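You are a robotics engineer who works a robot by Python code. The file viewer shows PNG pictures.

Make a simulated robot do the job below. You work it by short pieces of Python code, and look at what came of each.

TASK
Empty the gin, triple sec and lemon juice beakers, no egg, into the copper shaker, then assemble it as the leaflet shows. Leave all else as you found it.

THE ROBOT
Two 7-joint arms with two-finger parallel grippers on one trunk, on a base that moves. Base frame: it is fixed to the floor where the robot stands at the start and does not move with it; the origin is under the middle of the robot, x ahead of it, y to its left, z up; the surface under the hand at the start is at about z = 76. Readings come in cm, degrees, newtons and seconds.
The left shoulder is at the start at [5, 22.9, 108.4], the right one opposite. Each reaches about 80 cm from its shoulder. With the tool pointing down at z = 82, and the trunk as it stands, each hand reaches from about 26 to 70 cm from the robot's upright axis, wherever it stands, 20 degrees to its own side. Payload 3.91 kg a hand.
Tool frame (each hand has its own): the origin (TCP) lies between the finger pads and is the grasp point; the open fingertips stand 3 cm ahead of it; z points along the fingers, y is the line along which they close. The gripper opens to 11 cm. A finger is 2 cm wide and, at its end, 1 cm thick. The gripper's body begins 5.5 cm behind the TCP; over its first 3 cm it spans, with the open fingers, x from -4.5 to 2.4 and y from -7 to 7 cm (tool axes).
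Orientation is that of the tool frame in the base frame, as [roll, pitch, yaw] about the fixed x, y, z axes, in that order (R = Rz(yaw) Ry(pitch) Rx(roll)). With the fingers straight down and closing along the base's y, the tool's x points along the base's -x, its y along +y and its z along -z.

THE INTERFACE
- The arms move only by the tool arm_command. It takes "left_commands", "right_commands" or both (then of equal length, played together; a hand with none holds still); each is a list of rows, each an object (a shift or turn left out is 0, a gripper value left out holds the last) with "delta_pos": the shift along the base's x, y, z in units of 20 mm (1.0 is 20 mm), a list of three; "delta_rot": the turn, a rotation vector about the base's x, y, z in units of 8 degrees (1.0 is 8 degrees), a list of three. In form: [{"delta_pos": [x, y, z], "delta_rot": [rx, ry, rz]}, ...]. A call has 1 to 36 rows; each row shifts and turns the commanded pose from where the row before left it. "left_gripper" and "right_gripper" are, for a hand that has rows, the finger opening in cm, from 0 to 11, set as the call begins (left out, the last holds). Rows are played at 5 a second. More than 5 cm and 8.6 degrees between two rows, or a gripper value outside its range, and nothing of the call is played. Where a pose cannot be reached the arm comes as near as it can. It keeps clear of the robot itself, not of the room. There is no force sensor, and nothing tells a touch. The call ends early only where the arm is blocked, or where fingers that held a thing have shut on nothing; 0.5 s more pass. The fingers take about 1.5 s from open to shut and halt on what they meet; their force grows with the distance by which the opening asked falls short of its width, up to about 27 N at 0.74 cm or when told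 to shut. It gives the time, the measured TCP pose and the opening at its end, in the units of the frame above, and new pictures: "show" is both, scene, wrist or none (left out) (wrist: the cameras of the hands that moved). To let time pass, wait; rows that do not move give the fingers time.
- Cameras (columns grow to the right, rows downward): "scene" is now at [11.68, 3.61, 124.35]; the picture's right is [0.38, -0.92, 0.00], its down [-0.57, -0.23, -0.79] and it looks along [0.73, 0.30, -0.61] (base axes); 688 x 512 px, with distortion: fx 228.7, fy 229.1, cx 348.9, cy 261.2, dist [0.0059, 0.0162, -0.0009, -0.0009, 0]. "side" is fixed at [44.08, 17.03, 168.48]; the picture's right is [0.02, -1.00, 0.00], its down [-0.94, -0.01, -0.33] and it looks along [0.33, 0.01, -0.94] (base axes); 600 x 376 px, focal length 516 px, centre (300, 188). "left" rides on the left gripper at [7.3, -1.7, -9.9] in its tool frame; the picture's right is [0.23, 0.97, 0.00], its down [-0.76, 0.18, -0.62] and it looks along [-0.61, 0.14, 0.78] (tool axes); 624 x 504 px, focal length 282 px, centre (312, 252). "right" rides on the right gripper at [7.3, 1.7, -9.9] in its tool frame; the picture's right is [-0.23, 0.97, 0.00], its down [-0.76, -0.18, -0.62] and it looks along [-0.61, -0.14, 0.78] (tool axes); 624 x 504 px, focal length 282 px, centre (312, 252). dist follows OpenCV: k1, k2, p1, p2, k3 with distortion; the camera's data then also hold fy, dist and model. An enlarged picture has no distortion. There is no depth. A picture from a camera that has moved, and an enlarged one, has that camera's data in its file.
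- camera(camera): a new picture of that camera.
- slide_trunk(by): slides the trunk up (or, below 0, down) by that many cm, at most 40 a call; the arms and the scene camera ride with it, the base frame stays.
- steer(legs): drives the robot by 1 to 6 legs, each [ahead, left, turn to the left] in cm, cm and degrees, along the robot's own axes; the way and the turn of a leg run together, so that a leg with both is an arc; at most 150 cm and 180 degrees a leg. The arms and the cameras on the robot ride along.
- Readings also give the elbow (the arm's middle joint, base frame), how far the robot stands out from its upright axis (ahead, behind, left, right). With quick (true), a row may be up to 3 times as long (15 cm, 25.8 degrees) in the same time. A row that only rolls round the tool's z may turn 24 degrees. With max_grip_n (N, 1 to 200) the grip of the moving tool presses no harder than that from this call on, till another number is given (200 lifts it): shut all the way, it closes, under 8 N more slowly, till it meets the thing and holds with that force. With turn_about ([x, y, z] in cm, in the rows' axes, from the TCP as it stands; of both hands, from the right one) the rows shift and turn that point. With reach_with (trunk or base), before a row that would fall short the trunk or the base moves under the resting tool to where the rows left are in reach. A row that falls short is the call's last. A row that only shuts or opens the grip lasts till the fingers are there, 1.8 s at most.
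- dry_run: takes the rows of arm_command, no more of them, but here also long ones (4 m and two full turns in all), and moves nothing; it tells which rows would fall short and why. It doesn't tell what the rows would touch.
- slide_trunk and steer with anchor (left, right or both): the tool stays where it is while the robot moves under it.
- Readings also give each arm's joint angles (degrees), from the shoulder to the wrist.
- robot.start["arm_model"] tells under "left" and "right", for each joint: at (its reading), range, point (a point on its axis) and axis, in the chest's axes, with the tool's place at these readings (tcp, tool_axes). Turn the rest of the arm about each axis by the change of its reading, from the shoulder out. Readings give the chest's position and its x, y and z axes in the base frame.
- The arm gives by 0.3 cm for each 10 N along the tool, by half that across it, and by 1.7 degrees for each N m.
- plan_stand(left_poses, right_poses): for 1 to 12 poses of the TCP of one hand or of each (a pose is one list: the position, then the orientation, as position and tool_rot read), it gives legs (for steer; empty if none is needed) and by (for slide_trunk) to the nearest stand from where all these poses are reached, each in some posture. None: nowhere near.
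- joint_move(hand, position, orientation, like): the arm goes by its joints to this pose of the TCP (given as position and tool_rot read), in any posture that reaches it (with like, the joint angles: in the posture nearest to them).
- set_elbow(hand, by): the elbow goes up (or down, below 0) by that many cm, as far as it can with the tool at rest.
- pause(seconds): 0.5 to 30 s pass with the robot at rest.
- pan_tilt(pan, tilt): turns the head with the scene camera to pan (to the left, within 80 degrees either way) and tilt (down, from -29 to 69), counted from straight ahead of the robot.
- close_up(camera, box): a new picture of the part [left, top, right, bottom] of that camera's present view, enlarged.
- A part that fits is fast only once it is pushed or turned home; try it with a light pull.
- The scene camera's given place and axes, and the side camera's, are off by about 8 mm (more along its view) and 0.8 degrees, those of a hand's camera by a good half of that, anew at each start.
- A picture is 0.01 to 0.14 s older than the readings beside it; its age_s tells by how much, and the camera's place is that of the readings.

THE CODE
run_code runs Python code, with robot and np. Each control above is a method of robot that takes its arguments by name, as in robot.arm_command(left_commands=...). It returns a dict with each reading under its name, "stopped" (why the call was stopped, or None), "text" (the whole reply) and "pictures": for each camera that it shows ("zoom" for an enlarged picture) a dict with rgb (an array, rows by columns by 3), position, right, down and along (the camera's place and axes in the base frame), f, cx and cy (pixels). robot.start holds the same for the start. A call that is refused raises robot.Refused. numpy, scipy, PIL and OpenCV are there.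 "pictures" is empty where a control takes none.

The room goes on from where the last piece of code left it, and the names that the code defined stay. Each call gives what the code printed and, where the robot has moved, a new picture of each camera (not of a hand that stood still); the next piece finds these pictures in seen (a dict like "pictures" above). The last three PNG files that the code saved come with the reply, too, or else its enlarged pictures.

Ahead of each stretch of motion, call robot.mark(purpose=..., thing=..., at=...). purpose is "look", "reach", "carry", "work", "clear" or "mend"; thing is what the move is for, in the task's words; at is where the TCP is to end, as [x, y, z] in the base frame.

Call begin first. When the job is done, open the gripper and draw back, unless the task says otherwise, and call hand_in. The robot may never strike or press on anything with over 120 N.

Request:
begin()

```text
The code runs in /workdir/runs/start0.
time_s: 0.0
left_position: [40.48, 33.5, 96.49]
left_tool_rot: [-179.9, -0.1, -180.0]
left_grip_width: 11.0
left_joint angles: [-29.6, 123.7, 26.8, 111.4, 115.1, -73.6, 34.0]
left_elbow: [15.19, 48.21, 123.07]
right_position: [41.35, -4.74, 95.73]
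right_tool_rot: [-180.0, 0.1, -180.0]
right_grip_width: 11.0
right_joint angles: [109.9, 23.3, -101.8, 102.9, -73.0, 82.6, -103.3]
right_elbow: [32.77, -33.2, 118.08]
trunk travel left (down, up): [-30.4, 19.9]
robot x, y, heading: [-0.24, 0.07, 0.3]
stands out: [45.9, 29.5, 55.6, 39.3]
chest position: [0.01, -0.0, 108.39]
chest axes: [[1.0, 0.0, 0.0], [0.0, 1.0, 0.0], [0.0, 0.0, 1.0]]
head pan, tilt: [22.4, 37.9]
at 0 s; pictures: scene, right, left, side
```

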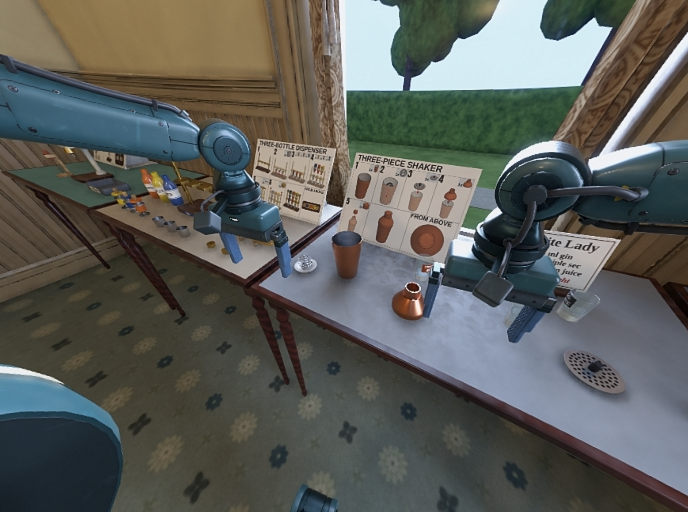

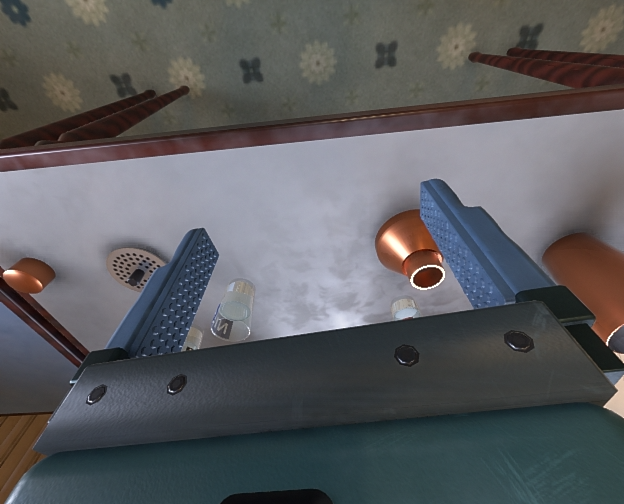

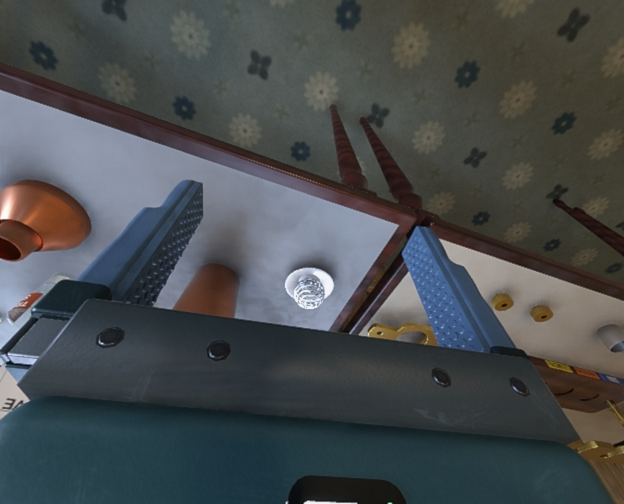

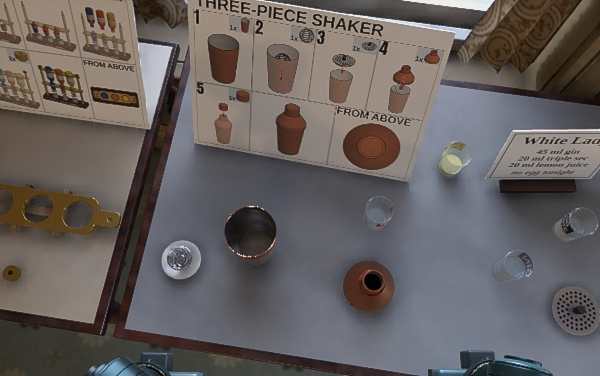

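```python
from PIL import Image
print(robot.start.keys())
print(robot.start['arm_model'])
def zoom(cam, box, name=None):
    r = robot.close_up(camera=cam, box=box)
    p = r['pictures']['zoom']
    if name: Image.fromarray(p['rgb']).save(name)
    return p
z1=zoom('side',[180,0,460,185],'a.png')
z2=zoom('side',[420,110,600,340],'b.png')
z3=zoom('scene',[330,140,490,275],'c.png')
print({k:v for k,v in z1.items() if k!='rgb'}, z1['rgb'].shape)
```

```text
dict_keys(['stopped', 'text', 'time_s', 'left_position', 'left_tool_rot', 'left_grip_width', 'left_joint angles', 'left_elbow', 'right_position', 'right_tool_rot', 'right_grip_width', 'right_joint angles', 'right_elbow', 'trunk travel left (down, up)', 'robot x, y, heading', 'stands out', 'chest position', 'chest axes', 'head pan, tilt', 'pictures', 'arm_model'])
{'left': {'at': [-29.63, 123.68, 26.84, 111.41, 115.1, -73.58, 34.04], 'range': [[-66.0, 170.0], [-23.0, 147.0], [-147.0, 147.0], [2.0, 144.0], [-164.0, 164.0], [-115.0, 115.0], [-172.0, 172.0]], 'point': [[5.0, 16.46, 0.0], [5.0, 22.9, 0.0], [7.55, 30.64, 4.48], [15.42, 48.2, 14.71], [24.27, 44.41, 12.81], [40.48, 33.46, 7.05], [40.48, 33.46, 1.55]], 'axis': [[0.0, -1.0, 0.0], [0.8692, 0.0, -0.4944], [-0.2742, -0.8322, -0.482], [0.0254, 0.4948, -0.8686], [-0.7949, 0.5369, 0.2826], [-0.5597, -0.8287, -0.0001], [-0.0001, -0.0001, 1.0]], 'slides': [False, False, False, False, False, False, False], 'tcp': [40.48, 33.46, -11.95], 'tool_axes': [[-1.0, 0.0, -0.0001], [0.0, 1.0, 0.0001], [0.0001, 0.0001, -1.0]]}, 'right': {'at': [109.86, 23.26, -101.79, 102.94, -72.98, 82.58, -103.3], 'range': [[-66.0, 170.0], [-23.0, 147.0], [-147.0, 147.0], [2.0, 144.0], [-164.0, 164.0], [-115.0, 115.0], [-172.0, 172.0]], 'point': [[5.0, -16.46, 0.0], [5.0, -22.9, 0.0], [13.04, -26.57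, 2.9], [32.65, -33.34, 9.55], [36.72, -24.45, 8.9], [41.39, -4.76, 6.26], [41.39, -4.76, 0.76]], 'axis': [[0.0, -1.0, 0.0], [0.3397, 0.0, -0.9405], [0.8641, -0.3949, 0.3121], [-0.2567, 0.1877, 0.9481], [0.2286, 0.9649, -0.1291], [-0.9731, 0.2305, -0.0004], [0.0004, -0.0001, -1.0]], 'slides': [False, False, False, False, False, False, False], 'tcp': [41.4, -4.76, -12.74], 'tool_axes': [[-1.0, 0.0005, -0.0004], [0.0005, 1.0, -0.0001], [0.0004, -0.0001, -1.0]]}}
{'position': array([ 44.08,  17.03, 168.48]), 'right': array([ 0.0152, -0.9999,  0.    ]), 'down': array([-0.9445, -0.0144, -0.3281]), 'along': array([ 0.3281,  0.005 , -0.9446]), 'f': 1049.8, 'cx': 259.4, 'cy': 382.1, 'age_s': 0.068} (376, 600, 3)
at 0 s; pictures: a.png, b.png, c.png
```

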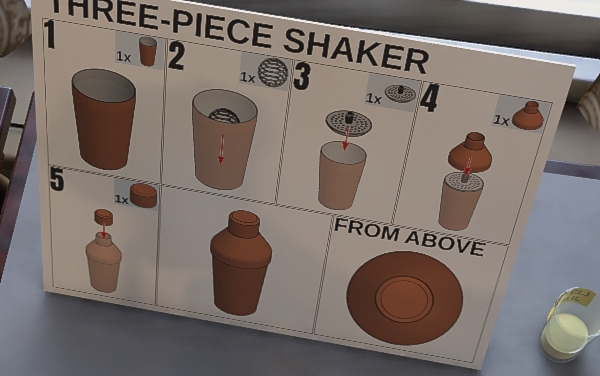

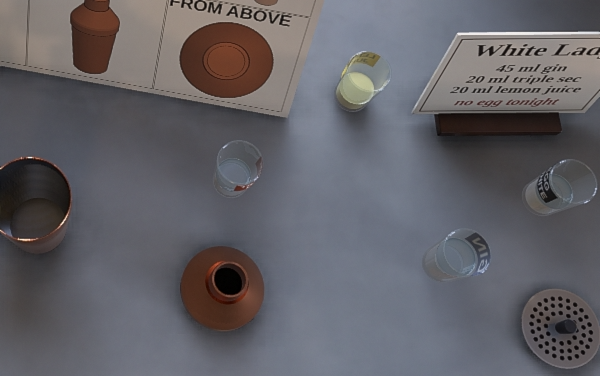

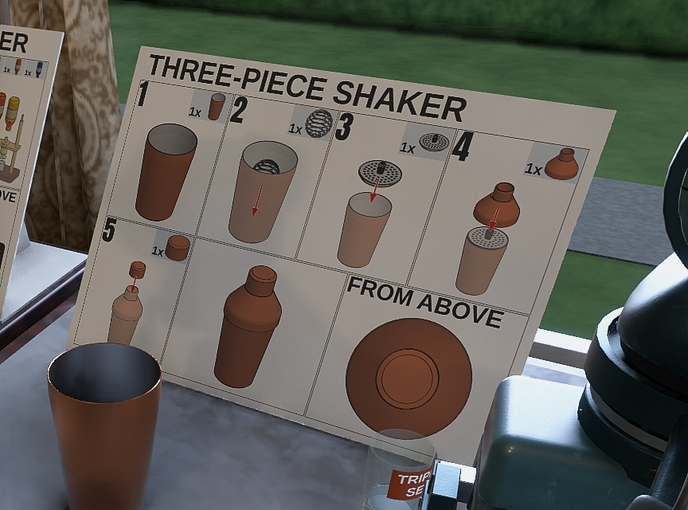

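```python
def montage(ps, name, cols=2):
    ims=[p['rgb'] for p in ps]
    h=max(i.shape[0] for i in ims); w=max(i.shape[1] for i in ims)
    rows=(len(ims)+cols-1)//cols
    M=np.zeros((rows*h,cols*w,3),np.uint8)
    for k,i in enumerate(ims):
        M[(k//cols)*h:(k//cols)*h+i.shape[0],(k%cols)*w:(k%cols)*w+i.shape[1]]=i
    Image.fromarray(M).save(name)
def zc(cam,u,v,s):
    return zoom(cam,[u-s,v-s*0.62,u+s,v+s*0.62])
Z={}
Z['s_ball']=zc('side',181,260,50)
Z['s_tin']=zc('side',251,235,55)
Z['s_dome']=zc('side',369,285,50)
Z['s_trip']=zc('side',379,213,50)
Z['s_lem']=zc('side',454,160,50)
Z['s_gin']=zc('side',512,266,50)
Z['s_egg']=zc('side',550,224,50)
Z['s_str']=zc('side',550,310,50)
montage([Z[k] for k in ['s_ball','s_tin','s_dome','s_trip']],'a.png')
montage([Z[k] for k in ['s_lem','s_gin','s_egg','s_str']],'b.png')
montage([zc('side',275,60,55),zc('side',345,75,55),zc('side',405,80,55),zc('side',250,120,60)],'c.png')
```

```text
at 0 s; pictures: a.png, b.png, c.png
```

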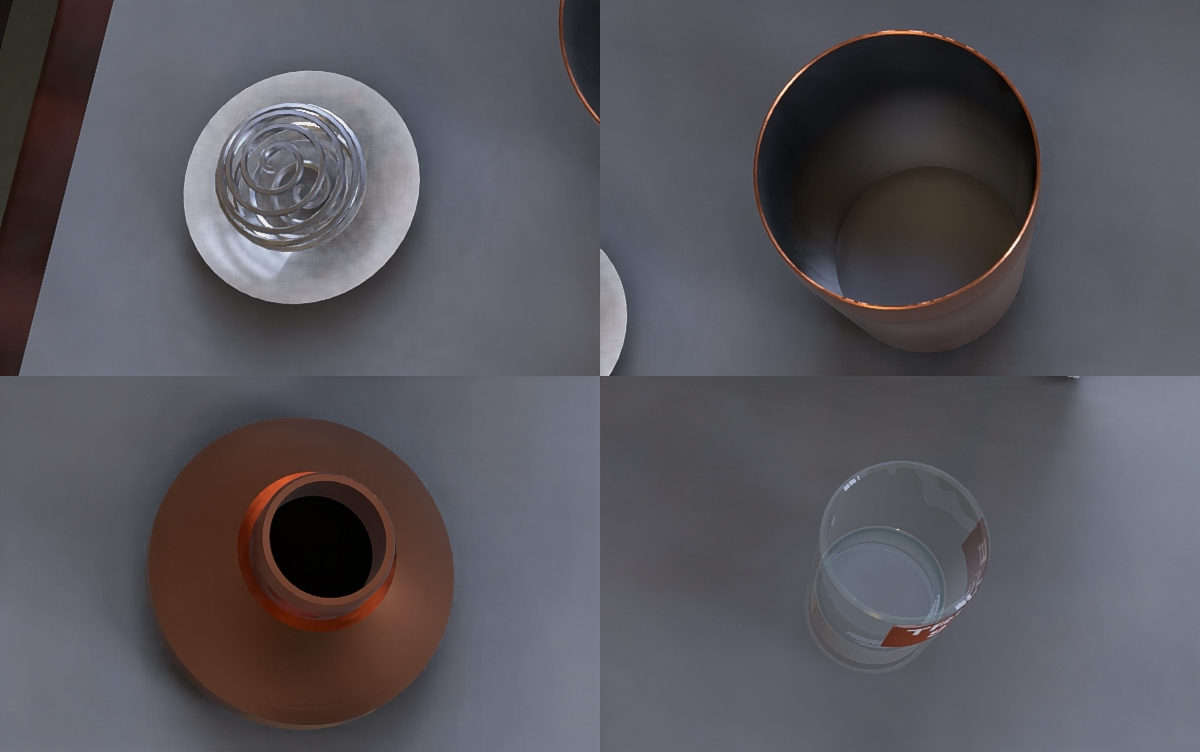

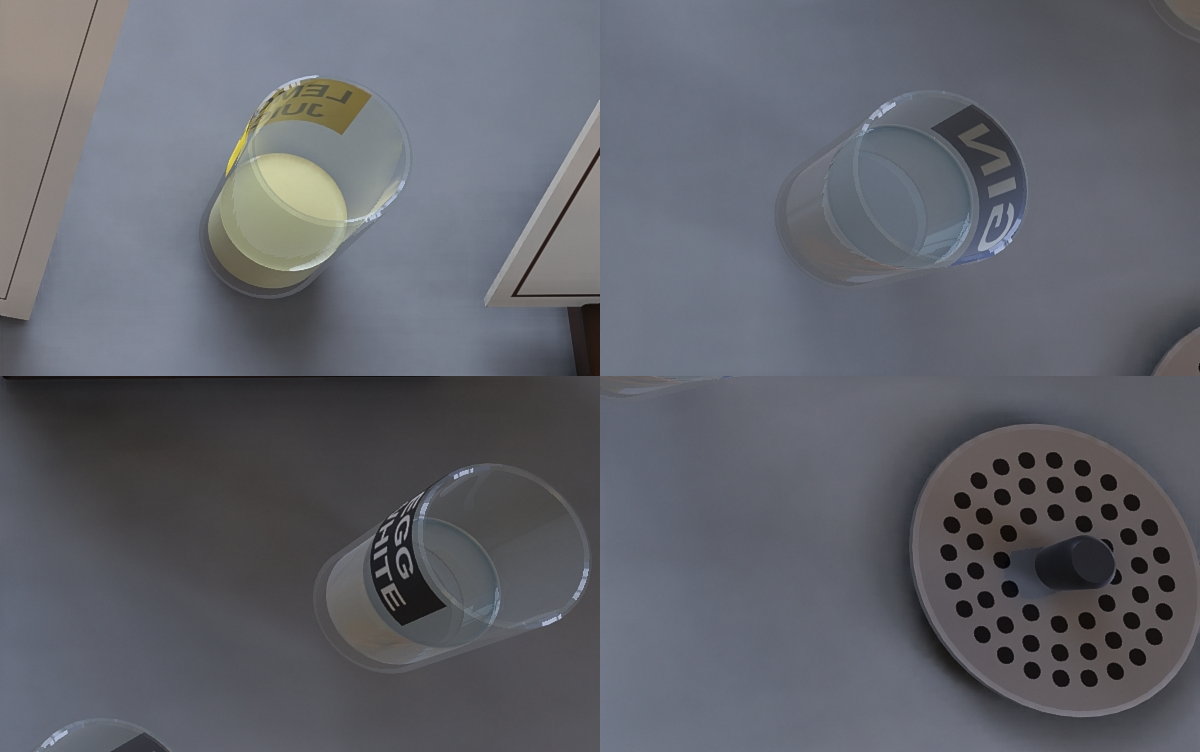

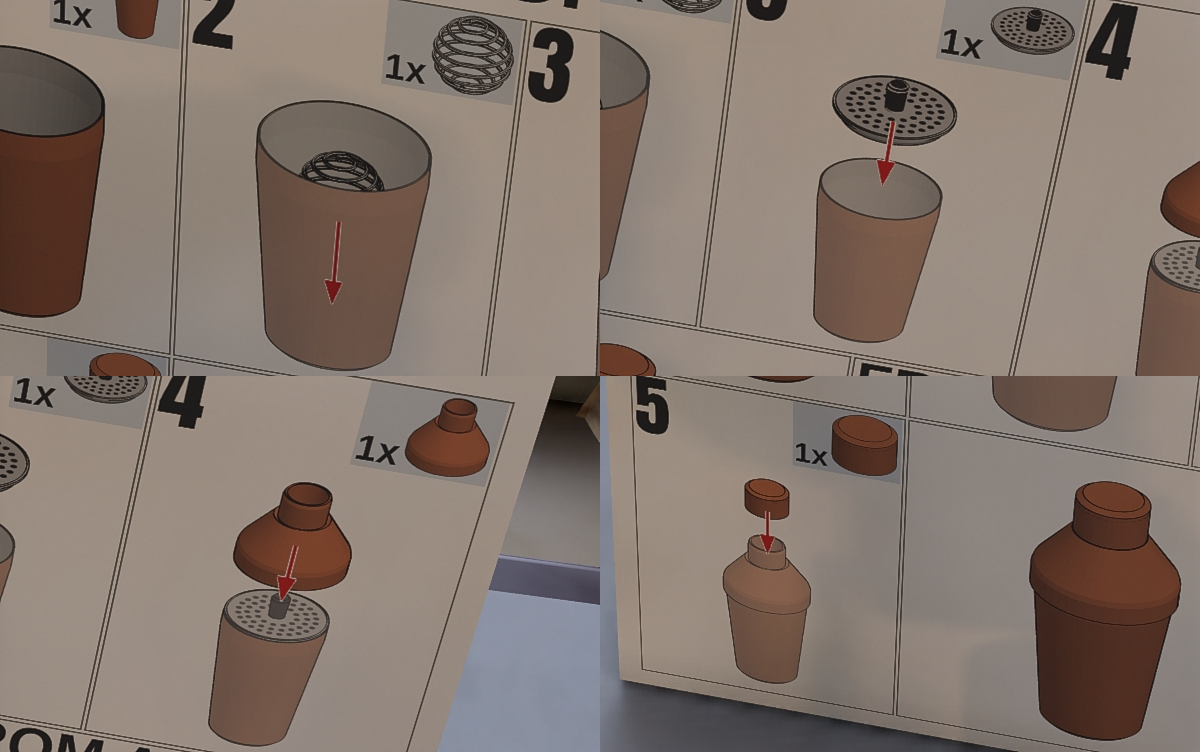

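```python
def zc2(cam,u,v,s):
    asp={'scene':512/688,'left':504/624,'right':504/624,'side':376/600}[cam]
    W,H={'scene':(688,512),'left':(624,504),'right':(624,504),'side':(600,376)}[cam]
    u=min(max(u,s),W-s); v=min(max(v,s*asp),H-s*asp)
    return zoom(cam,[u-s,v-s*asp,u+s,v+s*asp])
Z['c_tin']=zc2('scene',335,255,57)
Z['c_dome']=zc2('scene',415,290,57)
Z['c_egg']=zc2('scene',555,305,57)
Z['c_str']=zc2('scene',595,370,57)
montage([Z[k] for k in ['c_tin','c_dome','c_egg','c_str']],'a.png')
Z['r_cap']=zc2('right',30,275,52)
Z['r_str']=zc2('right',138,270,52)
Z['r_gin']=zc2('right',225,315,52)
Z['r_dome']=zc2('right',412,262,65)
montage([Z[k] for k in ['r_cap','r_str','r_gin','r_dome']],'b.png')
Z['l_ball']=zc2('left',309,288,52)
Z['l_tin']=zc2('left',210,290,52)
Z['l_dome']=zc2('left',50,240,70)
Z['r_tin']=zc2('right',580,290,80)
montage([Z[k] for k in ['l_ball','l_tin','l_dome','r_tin']],'c.png')
```

```text
at 0 s; pictures: a.png, b.png, c.png
```

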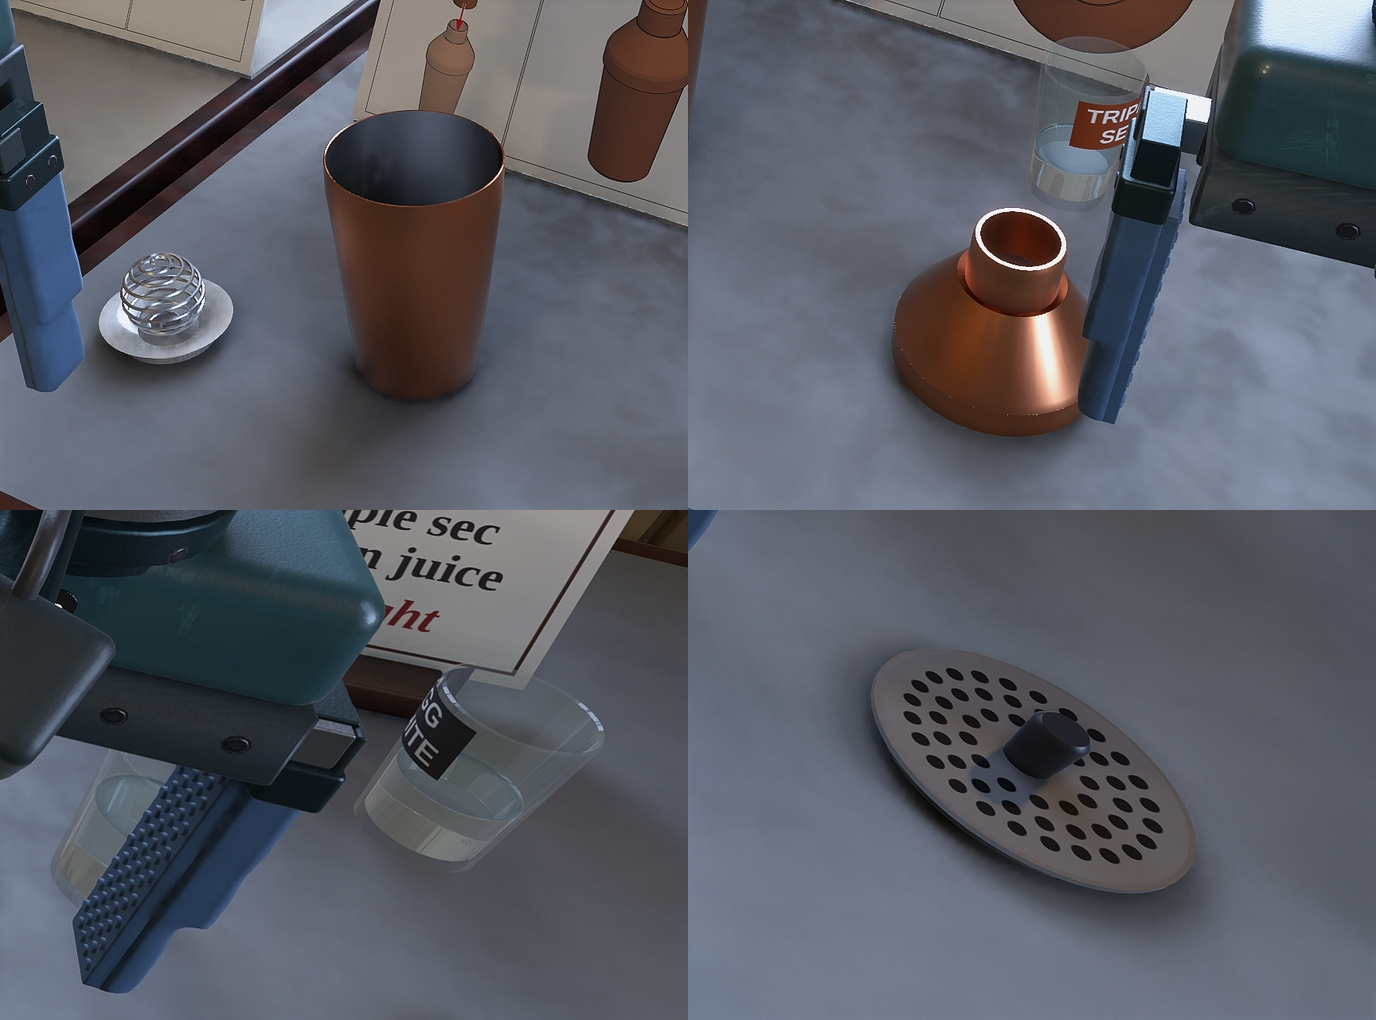

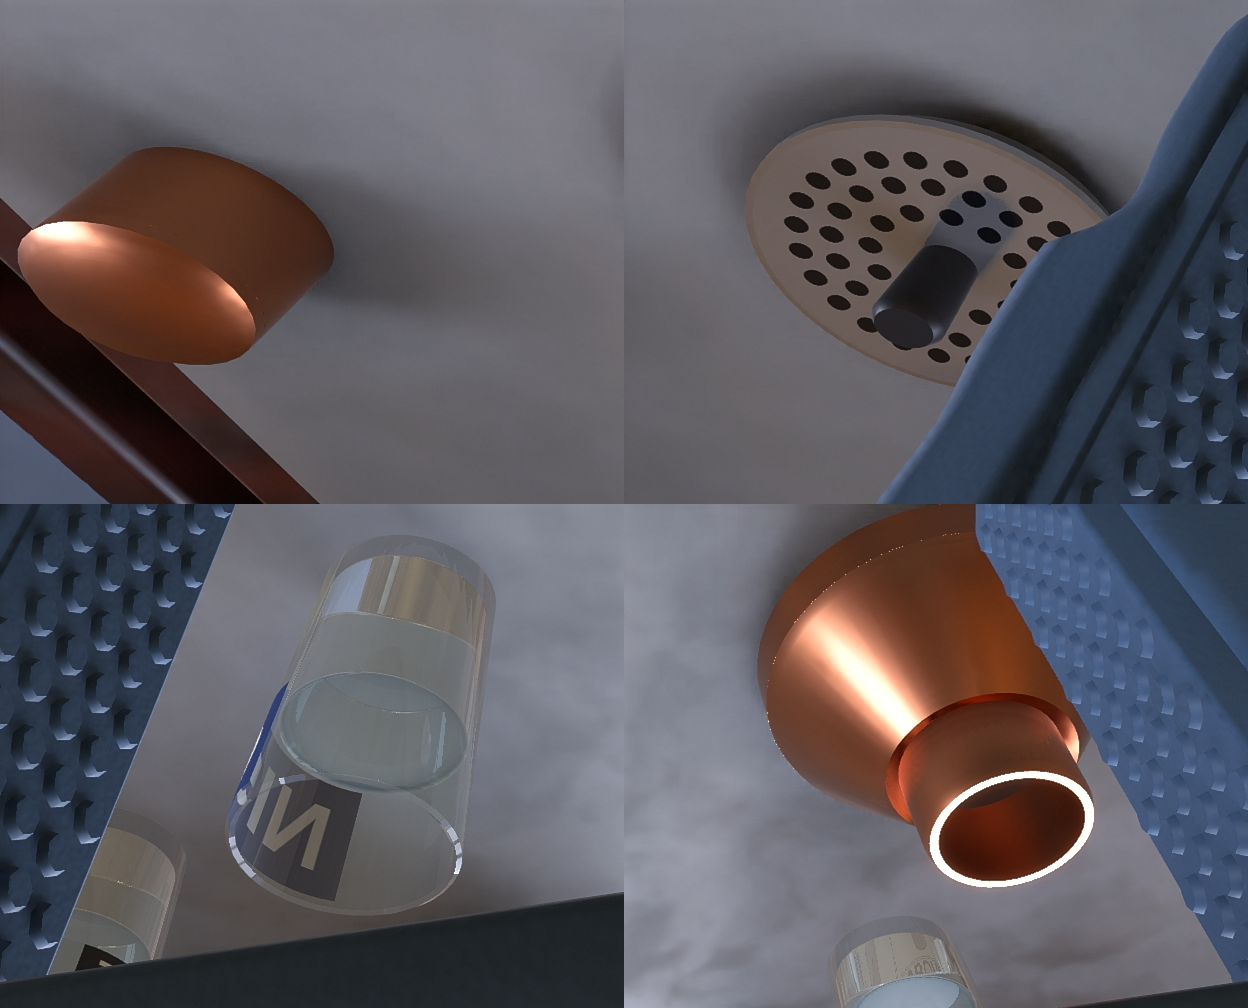

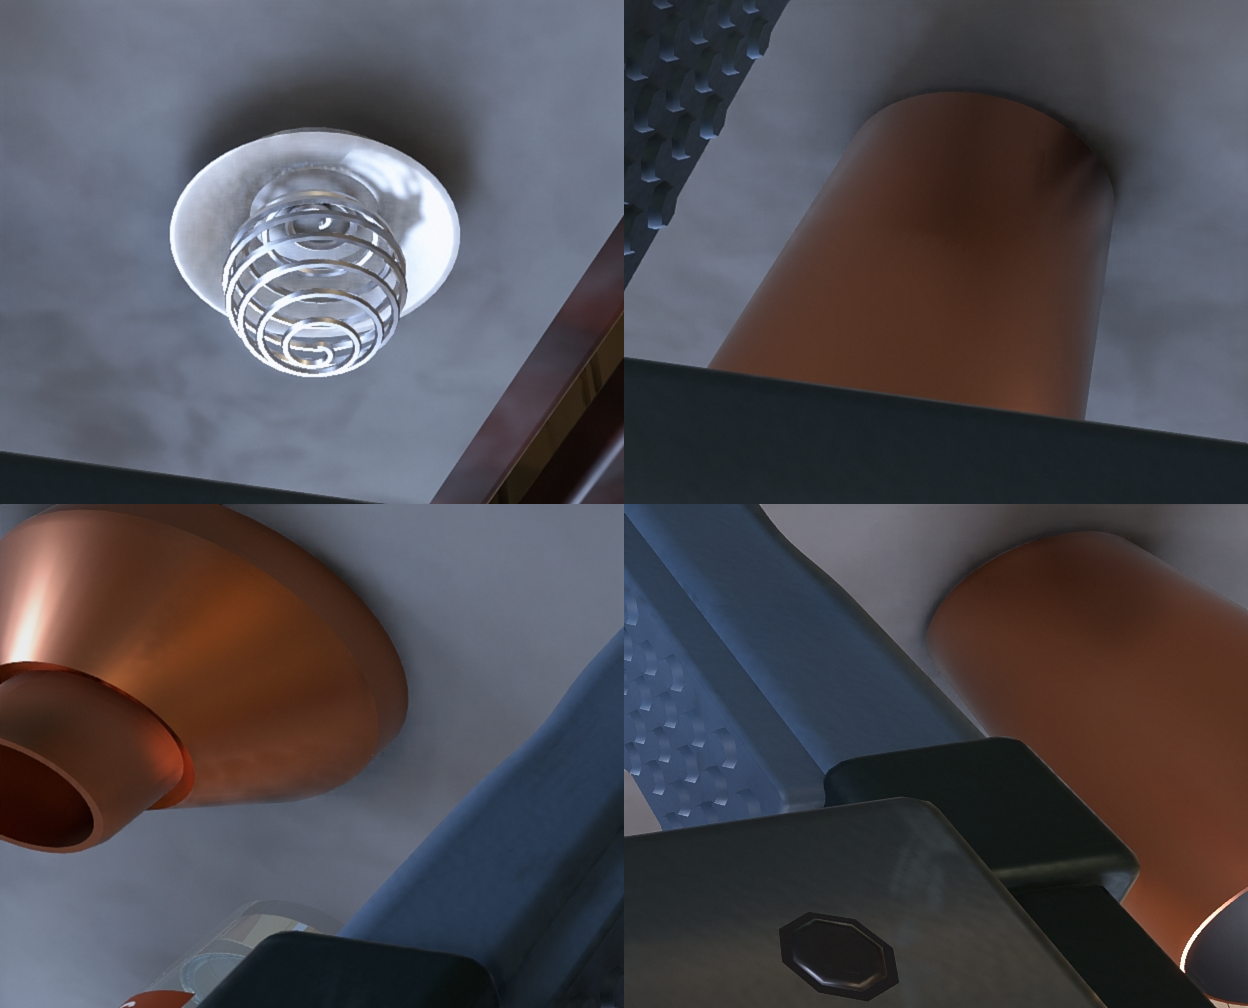

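```python
import cv2
from scipy.spatial.transform import Rotation as Rot
from scipy.optimize import least_squares
np.set_printoptions(precision=2,suppress=True,linewidth=160)
def ray(p,u,v):
    x=(u-p['cx'])/p['f']; y=(v-p['cy'])/p.get('fy',p['f'])
    if 'dist' in p and p['dist'] is not None:
        K=np.array([[p['f'],0,p['cx']],[0,p['fy'],p['cy']],[0,0,1.]])
        x,y=cv2.undistortPoints(np.array([[[u,v]]],float),K,np.array(p['dist'],float)).ravel()
    d=np.array(p['along'])+x*np.array(p['right'])+y*np.array(p['down'])
    return np.array(p['position'],float),d/np.linalg.norm(d)
def onz(p,u,v,z):
    o,d=ray(p,u,v); return o+d*(z-o[2])/d[2]
def tri(obs):
    A=np.zeros((3,3));b=np.zeros(3);rs=[]
    for p,u,v in obs:
        o,d=ray(p,u,v);M=np.eye(3)-np.outer(d,d);A+=M;b+=M@o;rs.append((o,M))
    X=np.linalg.solve(A,b)
    return X,[round(float(np.linalg.norm(M@(X-o))),2) for o,M in rs]
def proj(p,X):
    X=np.atleast_2d(X)-np.array(p['position'])
    z=X@np.array(p['along']);x=X@np.array(p['right'])/z;y=X@np.array(p['down'])/z
    if 'dist' in p and p['dist'] is not None:
        k1,k2,p1,p2,k3=p['dist'];r2=x*x+y*y;s=1+k1*r2+k2*r2**2+k3*r2**3
        x,y=x*s+2*p1*x*y+p2*(r2+2*x*x),y*s+p1*(r2+2*y*y)+2*p2*x*y
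    return np.stack([p['cx']+p['f']*x,p['cy']+p.get('fy',p['f'])*y],1)
print('tin rim',tri([(Z['s_tin'],297.5,170),(Z['c_tin'],414,157)]))
print('ball',tri([(Z['s_ball'],291,177),(Z['c_tin'],163,294),(Z['l_ball'],315,285)]))
print('dome top',tri([(Z['s_dome'],329,163.5),(Z['c_dome'],331.5,239),(Z['r_dome'],388,325)]))
print('str top',tri([(Z['s_str'],494,184),(Z['c_str'],378,222),(Z['r_str'],279,326)]))
print('gin rim',tri([(Z['s_gin'],340,178),(Z['r_gin'],345,340)]))
print('trip rim',tri([(Z['s_trip'],305,168),(Z['c_dome'],405,67)]))
print('egg rim',tri([(Z['s_egg'],503,170),(Z['c_egg'],522,205)]))
print('gin base',onz(Z['s_gin'],246,217,76),onz(Z['r_gin'],413,90,76))
print('lem base',onz(Z['s_lem'],265,235,76))
print('trip base',onz(Z['s_trip'],272,234,76))
print('cap',onz(Z['r_cap'],137,293,79),onz(Z['r_cap'],226,217,76))
S0=robot.start['pictures']
for n,uv in dict(leafL=(194,143),leafR=(408,181),cardL=(498,192),cardR=(577,192),tblFL=(126,329),tblF=(420,372),tblBL=(188,70),tblBR=(600,102)).items(): print(n,onz(S0['side'],*uv,76))
print('leaf top R',tri([(z1,574,66),(z3,616,110)]), 'leaf bot L',tri([(z1,45,291),(Z['c_tin'],352,118)]))
print({k:v for k,v in S0['scene'].items() if k!='rgb'})
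```

```text
tin rim (array([64.26, 25.57, 88.36]), [0.37, 0.37])
ball (array([61.44, 38.57, 78.87]), [0.44, 1.16, 0.77])
dome top (array([57.96,  4.67, 82.44]), [0.33, 0.27, 0.42])
str top (array([ 53.87, -32.06,  78.93]), [1.22, 1.25, 0.34])
gin rim (array([ 60.54, -19.27,  84.  ]), [0.52, 0.52])
trip rim (array([69.93,  3.51, 83.41]), [0.2, 0.2])
egg rim (array([ 68.17, -32.09,  83.65]), [1.09, 1.09])
gin base [ 61.01 -19.16  76.  ] [ 61.31 -20.3   76.  ]
lem base [ 80.74 -10.88  76.  ]
trip base [70.    3.64 76.  ]
cap [ 50.88 -46.22  79.  ] [ 51.2  -46.91  76.  ]
leafL [85.2  38.38 76.  ]
leafR [77.93 -3.03 76.  ]
cardL [ 75.97 -19.92  76.  ]
cardR [ 76.2  -34.85  76.  ]
tblFL [49.91 47.25 76.  ]
tblF [43.66 -3.22 76.  ]
tblBL [101.57  40.97  76.  ]
tblBR [ 95.43 -42.55  76.  ]
leaf top R (array([ 91.12,  -5.52, 104.1 ]), [0.43, 0.43]) leaf bot L (array([84.79, 38.68, 76.33]), [0.53, 0.53])
{'position': array([ 11.68,   3.61, 124.35]), 'right': array([ 0.38, -0.92,  0.  ]), 'down': array([-0.57, -0.23, -0.79]), 'along': array([ 0.73,  0.3 , -0.61]), 'f': 228.7, 'cx': 348.9, 'cy': 261.2, 'fy': 229.1, 'dist': array([ 0.01,  0.02, -0.  , -0.  ,  0.  ]), 'model': 'radial', 'age_s': 0.036}
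at 0 s; pictures: none, as the robot has not moved
```

```python
Z['c_rh']=zc2('scene',520,240,145)
Z['c_lh']=zc2('scene',235,200,115)
Z['c_base']=zc2('scene',300,420,200)
Z['c_left']=zc2('scene',170,200,110)
montage([Z[k] for k in ['c_rh','c_lh','c_base','c_left']],'a.png')
Z['s_lh']=zc2('side',130,350,70)
Z['s_rh']=zc2('side',490,350,70)
montage([Z[k] for k in ['s_lh','s_rh']],'b.png')
AM=robot.start['arm_model']
def fk(hand,q,full=False):
    m=AM[hand];R=np.eye(3);t=np.zeros(3);pts=[];axs=[]
    for i in range(7):
        a=np.array(m['axis'][i]);a=a/np.linalg.norm(a);p=np.array(m['point'][i])
        pts.append(R@p+t);axs.append(R@a)
        th=np.radians(q[i]-m['at'][i]);K=np.array([[0,-a[2],a[1]],[a[2],0,-a[0]],[-a[1],a[0],0]])
        Ri=np.eye(3)+np.sin(th)*K+(1-np.cos(th))*K@K
        t=t+R@(p-Ri@p);R=R@Ri
    P=R@np.array(m['tcp'])+t;Rt=R@np.array(m['tool_axes']).T
    return (P,Rt,np.array(pts),np.array(axs)) if full else (P,Rt)
for h in ['left','right']:
    P,Rt,pts,axs=fk(h,[0]*7,True);print(h,P,Rt,pts,axs,sep='\n')
print(onz(S0['scene'],315,490,25),onz(S0['scene'],315,490,40))
```

```text
left
[  5.   22.9 -80. ]
[[-1.  0. -0.]
 [ 0.  1.  0.]
 [ 0.  0. -1.]]
[[  5.    16.46   0.  ]
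 [  5.    22.9    0.  ]
 [  5.    22.9   -9.3 ]
 [  7.    22.9  -31.  ]
 [  5.    22.9  -40.61]
 [  5.    22.9  -61.  ]
 [  5.    22.9  -66.5 ]]
[[ 0. -1.  0.]
 [ 1.  0. -0.]
 [-0.  0.  1.]
 [ 0. -1. -0.]
 [-0. -0.  1.]
 [ 0. -1. -0.]
 [ 0. -0.  1.]]
right
[  5.  -22.9 -80. ]
[[-1.  0. -0.]
 [ 0.  1. -0.]
 [ 0. -0. -1.]]
[[  5.   -16.46   0.  ]
 [  5.   -22.9    0.  ]
 [  5.   -22.9   -9.3 ]
 [  6.99 -22.9  -31.  ]
 [  4.99 -22.91 -40.59]
 [  4.99 -22.9  -61.  ]
 [  4.99 -22.9  -66.5 ]]
[[ 0. -1.  0.]
 [-1.  0.  0.]
 [-0.  0. -1.]
 [-0. -1.  0.]
 [-0. -0. -1.]
 [ 0. -1.  0.]
 [-0. -0. -1.]]
[20.17 18.3  25.  ] [18.89 16.08 40.  ]
at 0 s; pictures: a.png, b.png
```

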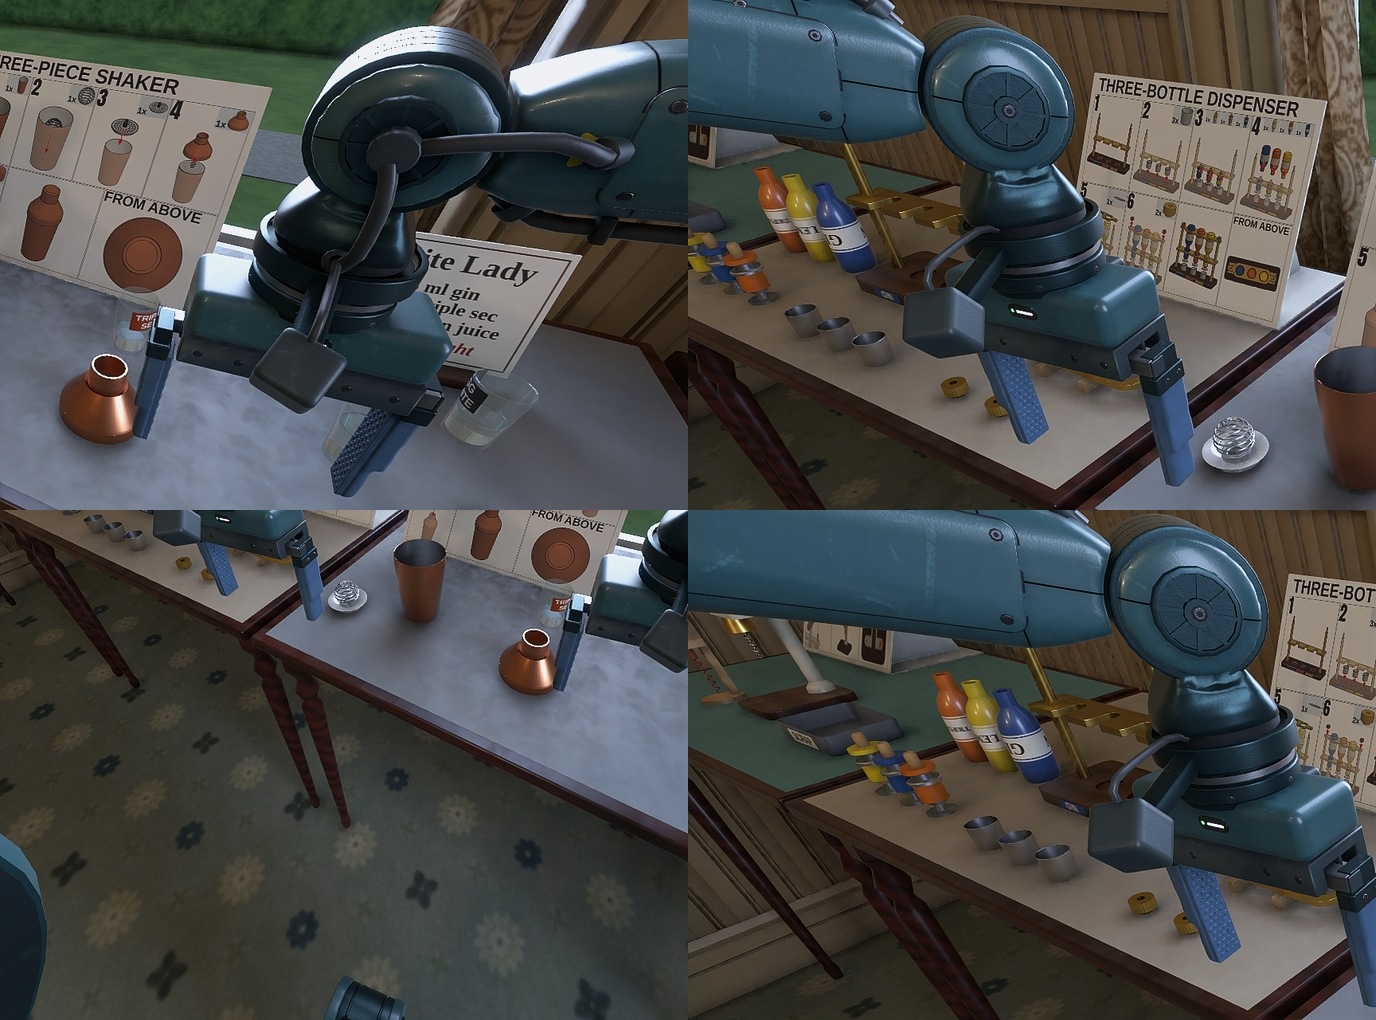

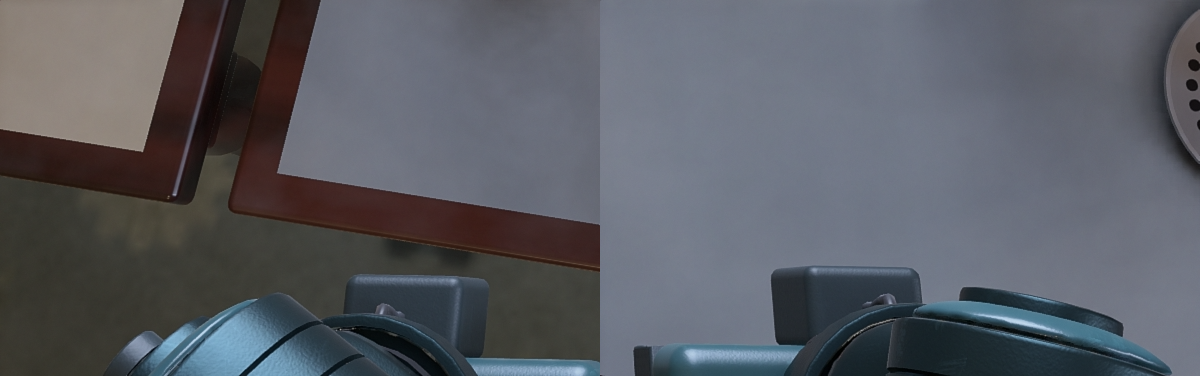

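```python
Z['c_cor']=zc2('scene',255,285,57)
Z['l_cor']=zc2('left',420,225,52)
Z['s_card']=zc2('side',530,160,70)
Z['s_leafR']=zc2('side',420,160,70)
montage([Z[k] for k in ['c_cor','l_cor','s_card','s_leafR']],'a.png')
r=robot.dry_run(right_commands=[{'delta_pos':[3,0,0],'delta_rot':[0,0,5]}])
print(r)
```

```text
{'stopped': None, 'text': 'every row is in reach', 'every row is in reach': '', 'pictures': {}}
at 0 s; pictures: scene, side, a.png
```

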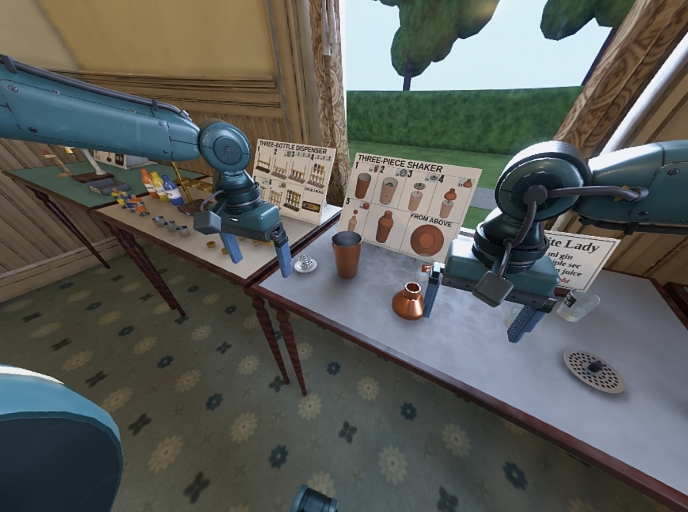

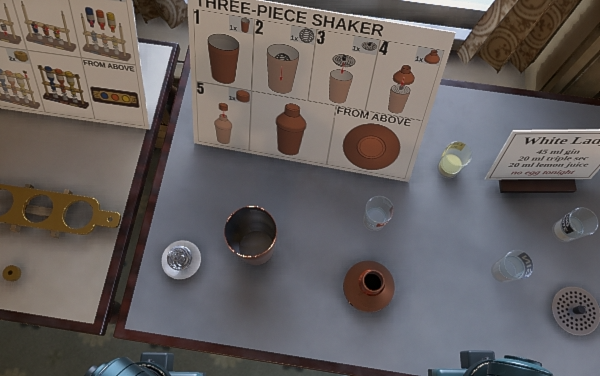

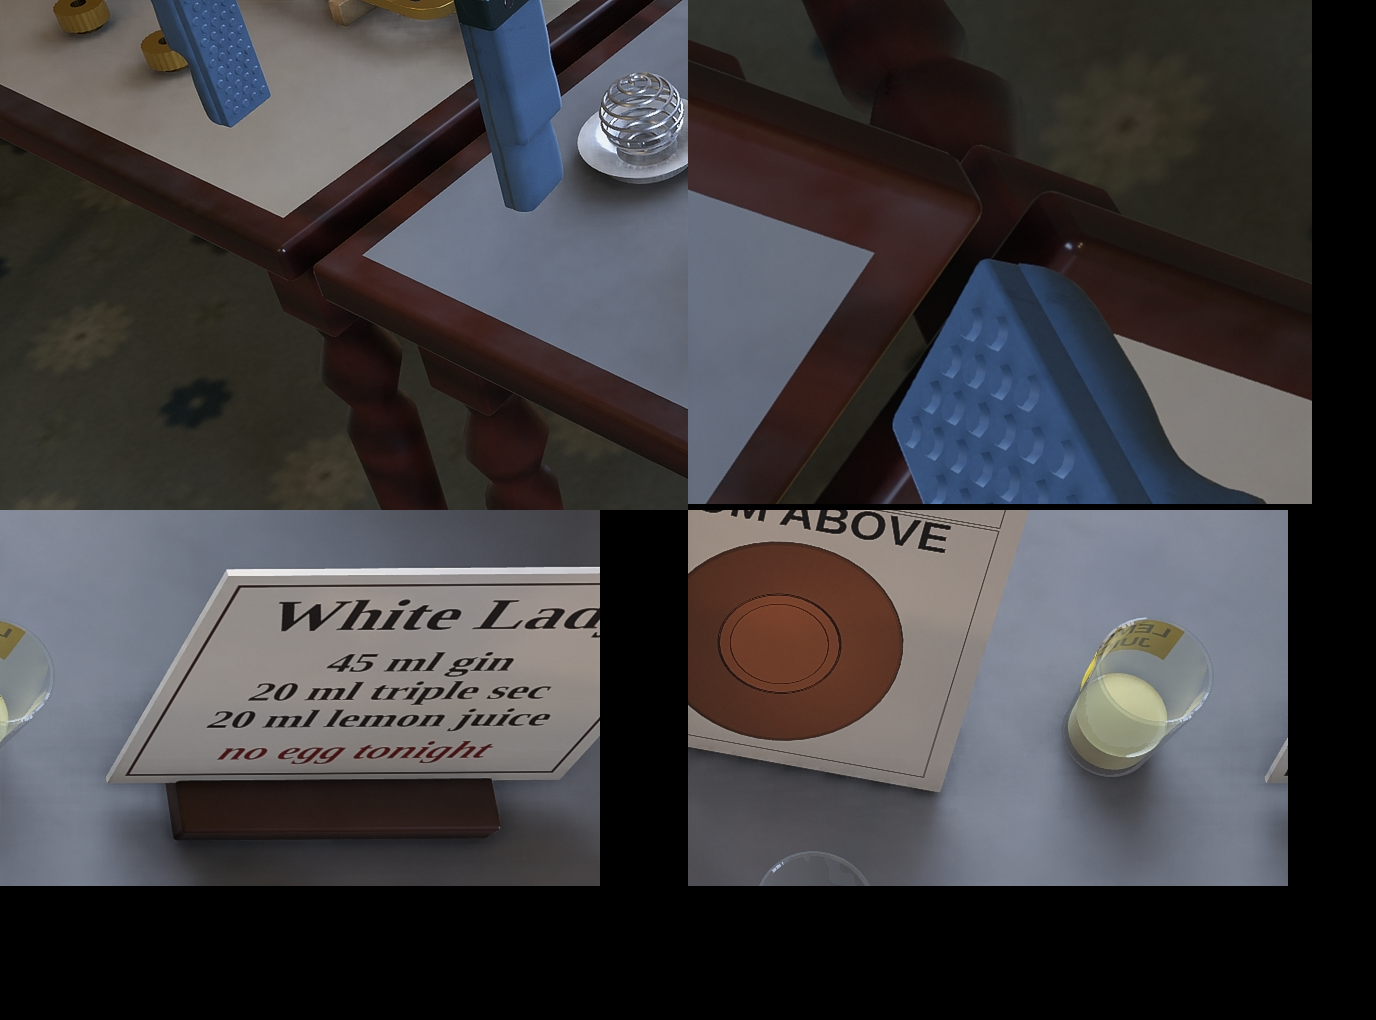

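```python
from scipy.ndimage import map_coordinates, gaussian_filter
def circ(c,r,ang): return np.stack([c[0]+r*np.cos(ang),c[1]+r*np.sin(ang),np.full(len(ang),c[2])],1)
def fitc(P):
    A=np.c_[2*P[:,0],2*P[:,1],np.ones(len(P))];s=np.linalg.lstsq(A,(P[:,:2]**2).sum(1),rcond=None)[0]
    x0=[s[0],s[1],np.sqrt(s[2]+s[0]**2+s[1]**2)]
    x=least_squares(lambda x:np.hypot(P[:,0]-x[0],P[:,1]-x[1])-x[2],x0,loss='cauchy',f_scale=0.03).x
    return np.array([x[0],x[1],P[0,2]]),x[2]
def edges(p,seeds,z,full=True,w=3.5,n=48,tol=1.3):
    P=np.array([onz(p,u,v,z) for u,v in seeds]);c,r=fitc(P)
    if full: ang=np.linspace(0,2*np.pi,n,endpoint=False)
    else:
        a=np.unwrap(np.arctan2(P[:,1]-c[1],P[:,0]-c[0]));ang=np.linspace(a[0],a[-1],n)
    im=gaussian_filter(p['rgb'].astype(float),(0.8,0.8,0))
    for it in range(2):
        uv=proj(p,circ(c,r,ang));t=proj(p,circ(c,r,ang+1e-3))-uv;t/=np.linalg.norm(t,axis=1)[:,None];nn=np.c_[t[:,1],-t[:,0]]
        s=np.arange(-w,w+.01,0.25);out=[]
        for k in range(len(ang)):
            if not(3<uv[k,0]<im.shape[1]-4 and 3<uv[k,1]<im.shape[0]-4): continue
            val=0
            for o in(-2,0,2):
                q=uv[k]+s[:,None]*nn[k]+o*t[k]
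                val=val+np.stack([map_coordinates(im[...,ch],[q[:,1]-.5,q[:,0]-.5],order=1,mode='nearest') for ch in range(3)],1)
            g=np.linalg.norm(np.gradient(val,axis=0),axis=1);g=gaussian_filter(g,1.5);out.append(uv[k]+s[g.argmax()]*nn[k])
        out=np.array(out);P=np.array([onz(p,u,v,z) for u,v in out]);c,r=fitc(P);w=min(w,2.5)
    a=np.arctan2(P[:,1]-c[1],P[:,0]-c[0]);e=np.linalg.norm(proj(p,circ(c,r,a))-out,axis=1)
    return out[e<tol],c,r
CO=[] # (circle, pickey, pts)
def addc(name,key,seeds,z,full=True,**k):
    pts,c,r=edges(Z[key],seeds,z,full,**k)
    CO[:]=[o for o in CO if not(o[0]==name and o[1]==key)];CO.append((name,key,pts));print(name,key,len(pts),c,round(r,2))
addc('tin','s_tin',[(154,172),(300,30),(441,165),(290,310)],88.4)
addc('tin','c_tin',[(324,160),(418,110),(504,158),(410,207)],88.4)
addc('sau','s_ball',[(183,190),(310,70),(420,180),(295,304)],77)
addc('sau','c_tin',[(116,291),(99,323),(158,360),(233,311),(208,279)],77,False)
addc('sau','l_ball',[(215,311),(170,233),(315,131),(460,235),(415,311)],77,False)
addc('neck','s_dome',[(263,163),(330,97),(395,163),(328,230)],82.5)
addc('neck','c_dome',[(284,236),(331,208),(379,243),(333,272)],82.5)
addc('neck','r_dome',[(306,338),(405,267),(471,311),(370,384)],82.5)
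addc('str','s_str',[(597,165),(540,80),(435,48),(312,172),(480,341),(580,290)],77,False)
addc('str','c_str',[(185,180),(238,138),(400,205),(507,340),(445,381),(280,314)],77)
addc('str','r_str',[(325,383),(200,325),(123,205),(255,119),(400,158),(475,220)],77,False)
addc('gin','s_gin',[(254,165),(325,90),(428,185),(355,264)],83.6)
addc('gin','r_gin',[(232,305),(226,330),(270,387),(365,412),(440,394),(464,352),(445,313)],83.6,False)
addc('trip','s_trip',[(219,168),(303,85),(391,168),(305,251)],83.6)
addc('trip','c_dome',[(357,60),(370,43),(400,36),(440,48),(460,70)],83.6,False)
addc('egg','s_egg',[(415,158),(490,87),(592,180),(520,254)],83.6)
addc('egg','c_egg',[(560,173),(604,225),(570,252),(490,231),(440,182)],83.6,False)
addc('lem','s_lem',[(245,140),(320,74),(412,160),(340,227)],83.6)
addc('captop','r_cap',[(18,255),(65,221),(180,251),(256,332),(200,364),(90,334)],79)
addc('capbot','r_cap',[(135,153),(170,147),(270,178),(334,248),(330,268)],76,False)
addc('tinbot','c_tin',[(358,366),(380,391),(415,399),(452,389),(474,366)],76,False)
addc('tinbot','l_tin',[(243,121),(280,98),(335,91),(440,122),(489,185)],76,False)
addc('tinbot','s_tin',[(280,338),(330,352),(390,332),(422,285)],76,False)
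addc('domebot','c_dome',[(205,350),(240,408),(325,436),(385,420)],76,False)
addc('domebot','r_dome',[(134,170),(160,90),(230,30),(300,4)],76,False)
addc('domebot','l_dome',[(235,5),(320,52),(390,130),(407,200)],76,False)
addc('ginbot','r_gin',[(340,55),(395,31),(460,50),(495,95)],76,False)
addc('ginbot','s_gin',[(195,170),(176,215),(200,265),(255,286)],76,False)
addc('lembot','s_lem',[(202,212),(203,260),(265,298),(310,283)],76,False)
addc('tripbot','s_trip',[(208,235),(225,278),(272,297),(320,277)],76,False)
def showc(keys,name,cols=3):
    ps=[]
    for k in keys:
        im=Z[k]['rgb'].copy()
        for n,kk,pts in CO:
            if kk==k:
                for u,v in pts: cv2.circle(im,(int(u),int(v)),1,(0,255,0),-1)
        ps.append({'rgb':im})
    montage(ps,name,cols)
showc(['s_tin','s_ball','s_dome','s_str','s_gin','s_trip','s_egg','s_lem'],'a.png')
showc(['c_tin','c_dome','c_str','c_egg'],'b.png',2)
showc(['l_ball','r_dome','r_str','r_gin','r_cap','l_tin'],'c.png')
```

```text
tin s_tin 44 [64.46 25.24 88.4 ] 4.1
tin c_tin 43 [64.19 25.94 88.4 ] 4.33
sau s_ball 48 [61.97 38.54 77.  ] 3.51
sau c_tin 48 [60.6  39.24 77.  ] 3.64
sau l_ball 48 [62.63 38.2  77.  ] 3.58
neck s_dome 36 [57.84  5.   82.5 ] 1.82
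neck c_dome 40 [57.58  4.51 82.5 ] 1.91
neck r_dome 48 [58.53  4.53 82.5 ] 1.88
str s_str 47 [ 54.09 -30.66  77.  ] 4.14
str c_str 29 [ 53.45 -33.23  77.  ] 4.46
str r_str 45 [ 54.32 -32.21  77.  ] 4.24
gin s_gin 39 [ 60.76 -18.89  83.6 ] 2.38
gin r_gin 43 [ 61.2  -20.24  83.6 ] 2.49
trip s_trip 40 [69.9   3.73 83.6 ] 2.44
trip c_dome 38 [70.04  3.26 83.6 ] 2.34
egg s_egg 39 [ 68.37 -30.93  83.6 ] 2.41
egg c_egg 26 [ 69.22 -33.9   83.6 ] 2.89
lem s_lem 33 [ 80.42 -10.69  83.6 ] 2.39
captop r_cap 37 [ 50.97 -46.26  79.  ] 2.22
capbot r_cap 48 [ 51.26 -47.01  76.  ] 2.23
tinbot c_tin 36 [63.64 25.62 76.  ] 3.34
tinbot l_tin 45 [65.49 24.67 76.  ] 3.29
tinbot s_tin 48 [64.57 25.31 76.  ] 3.21
domebot c_dome 48 [56.74  4.44 76.  ] 4.67
domebot r_dome 48 [57.95  4.34 76.  ] 4.56
domebot l_dome 48 [58.51  4.09 76.  ] 4.54
ginbot r_gin 46 [ 61.3  -20.28  76.  ] 2.01
ginbot s_gin 39 [ 60.89 -18.92  76.  ] 1.91
lembot s_lem 41 [ 80.61 -10.81  76.  ] 2.05
tripbot s_trip 40 [70.07  3.6  76.  ] 2.01
at 0 s; pictures: a.png, b.png, c.png
```

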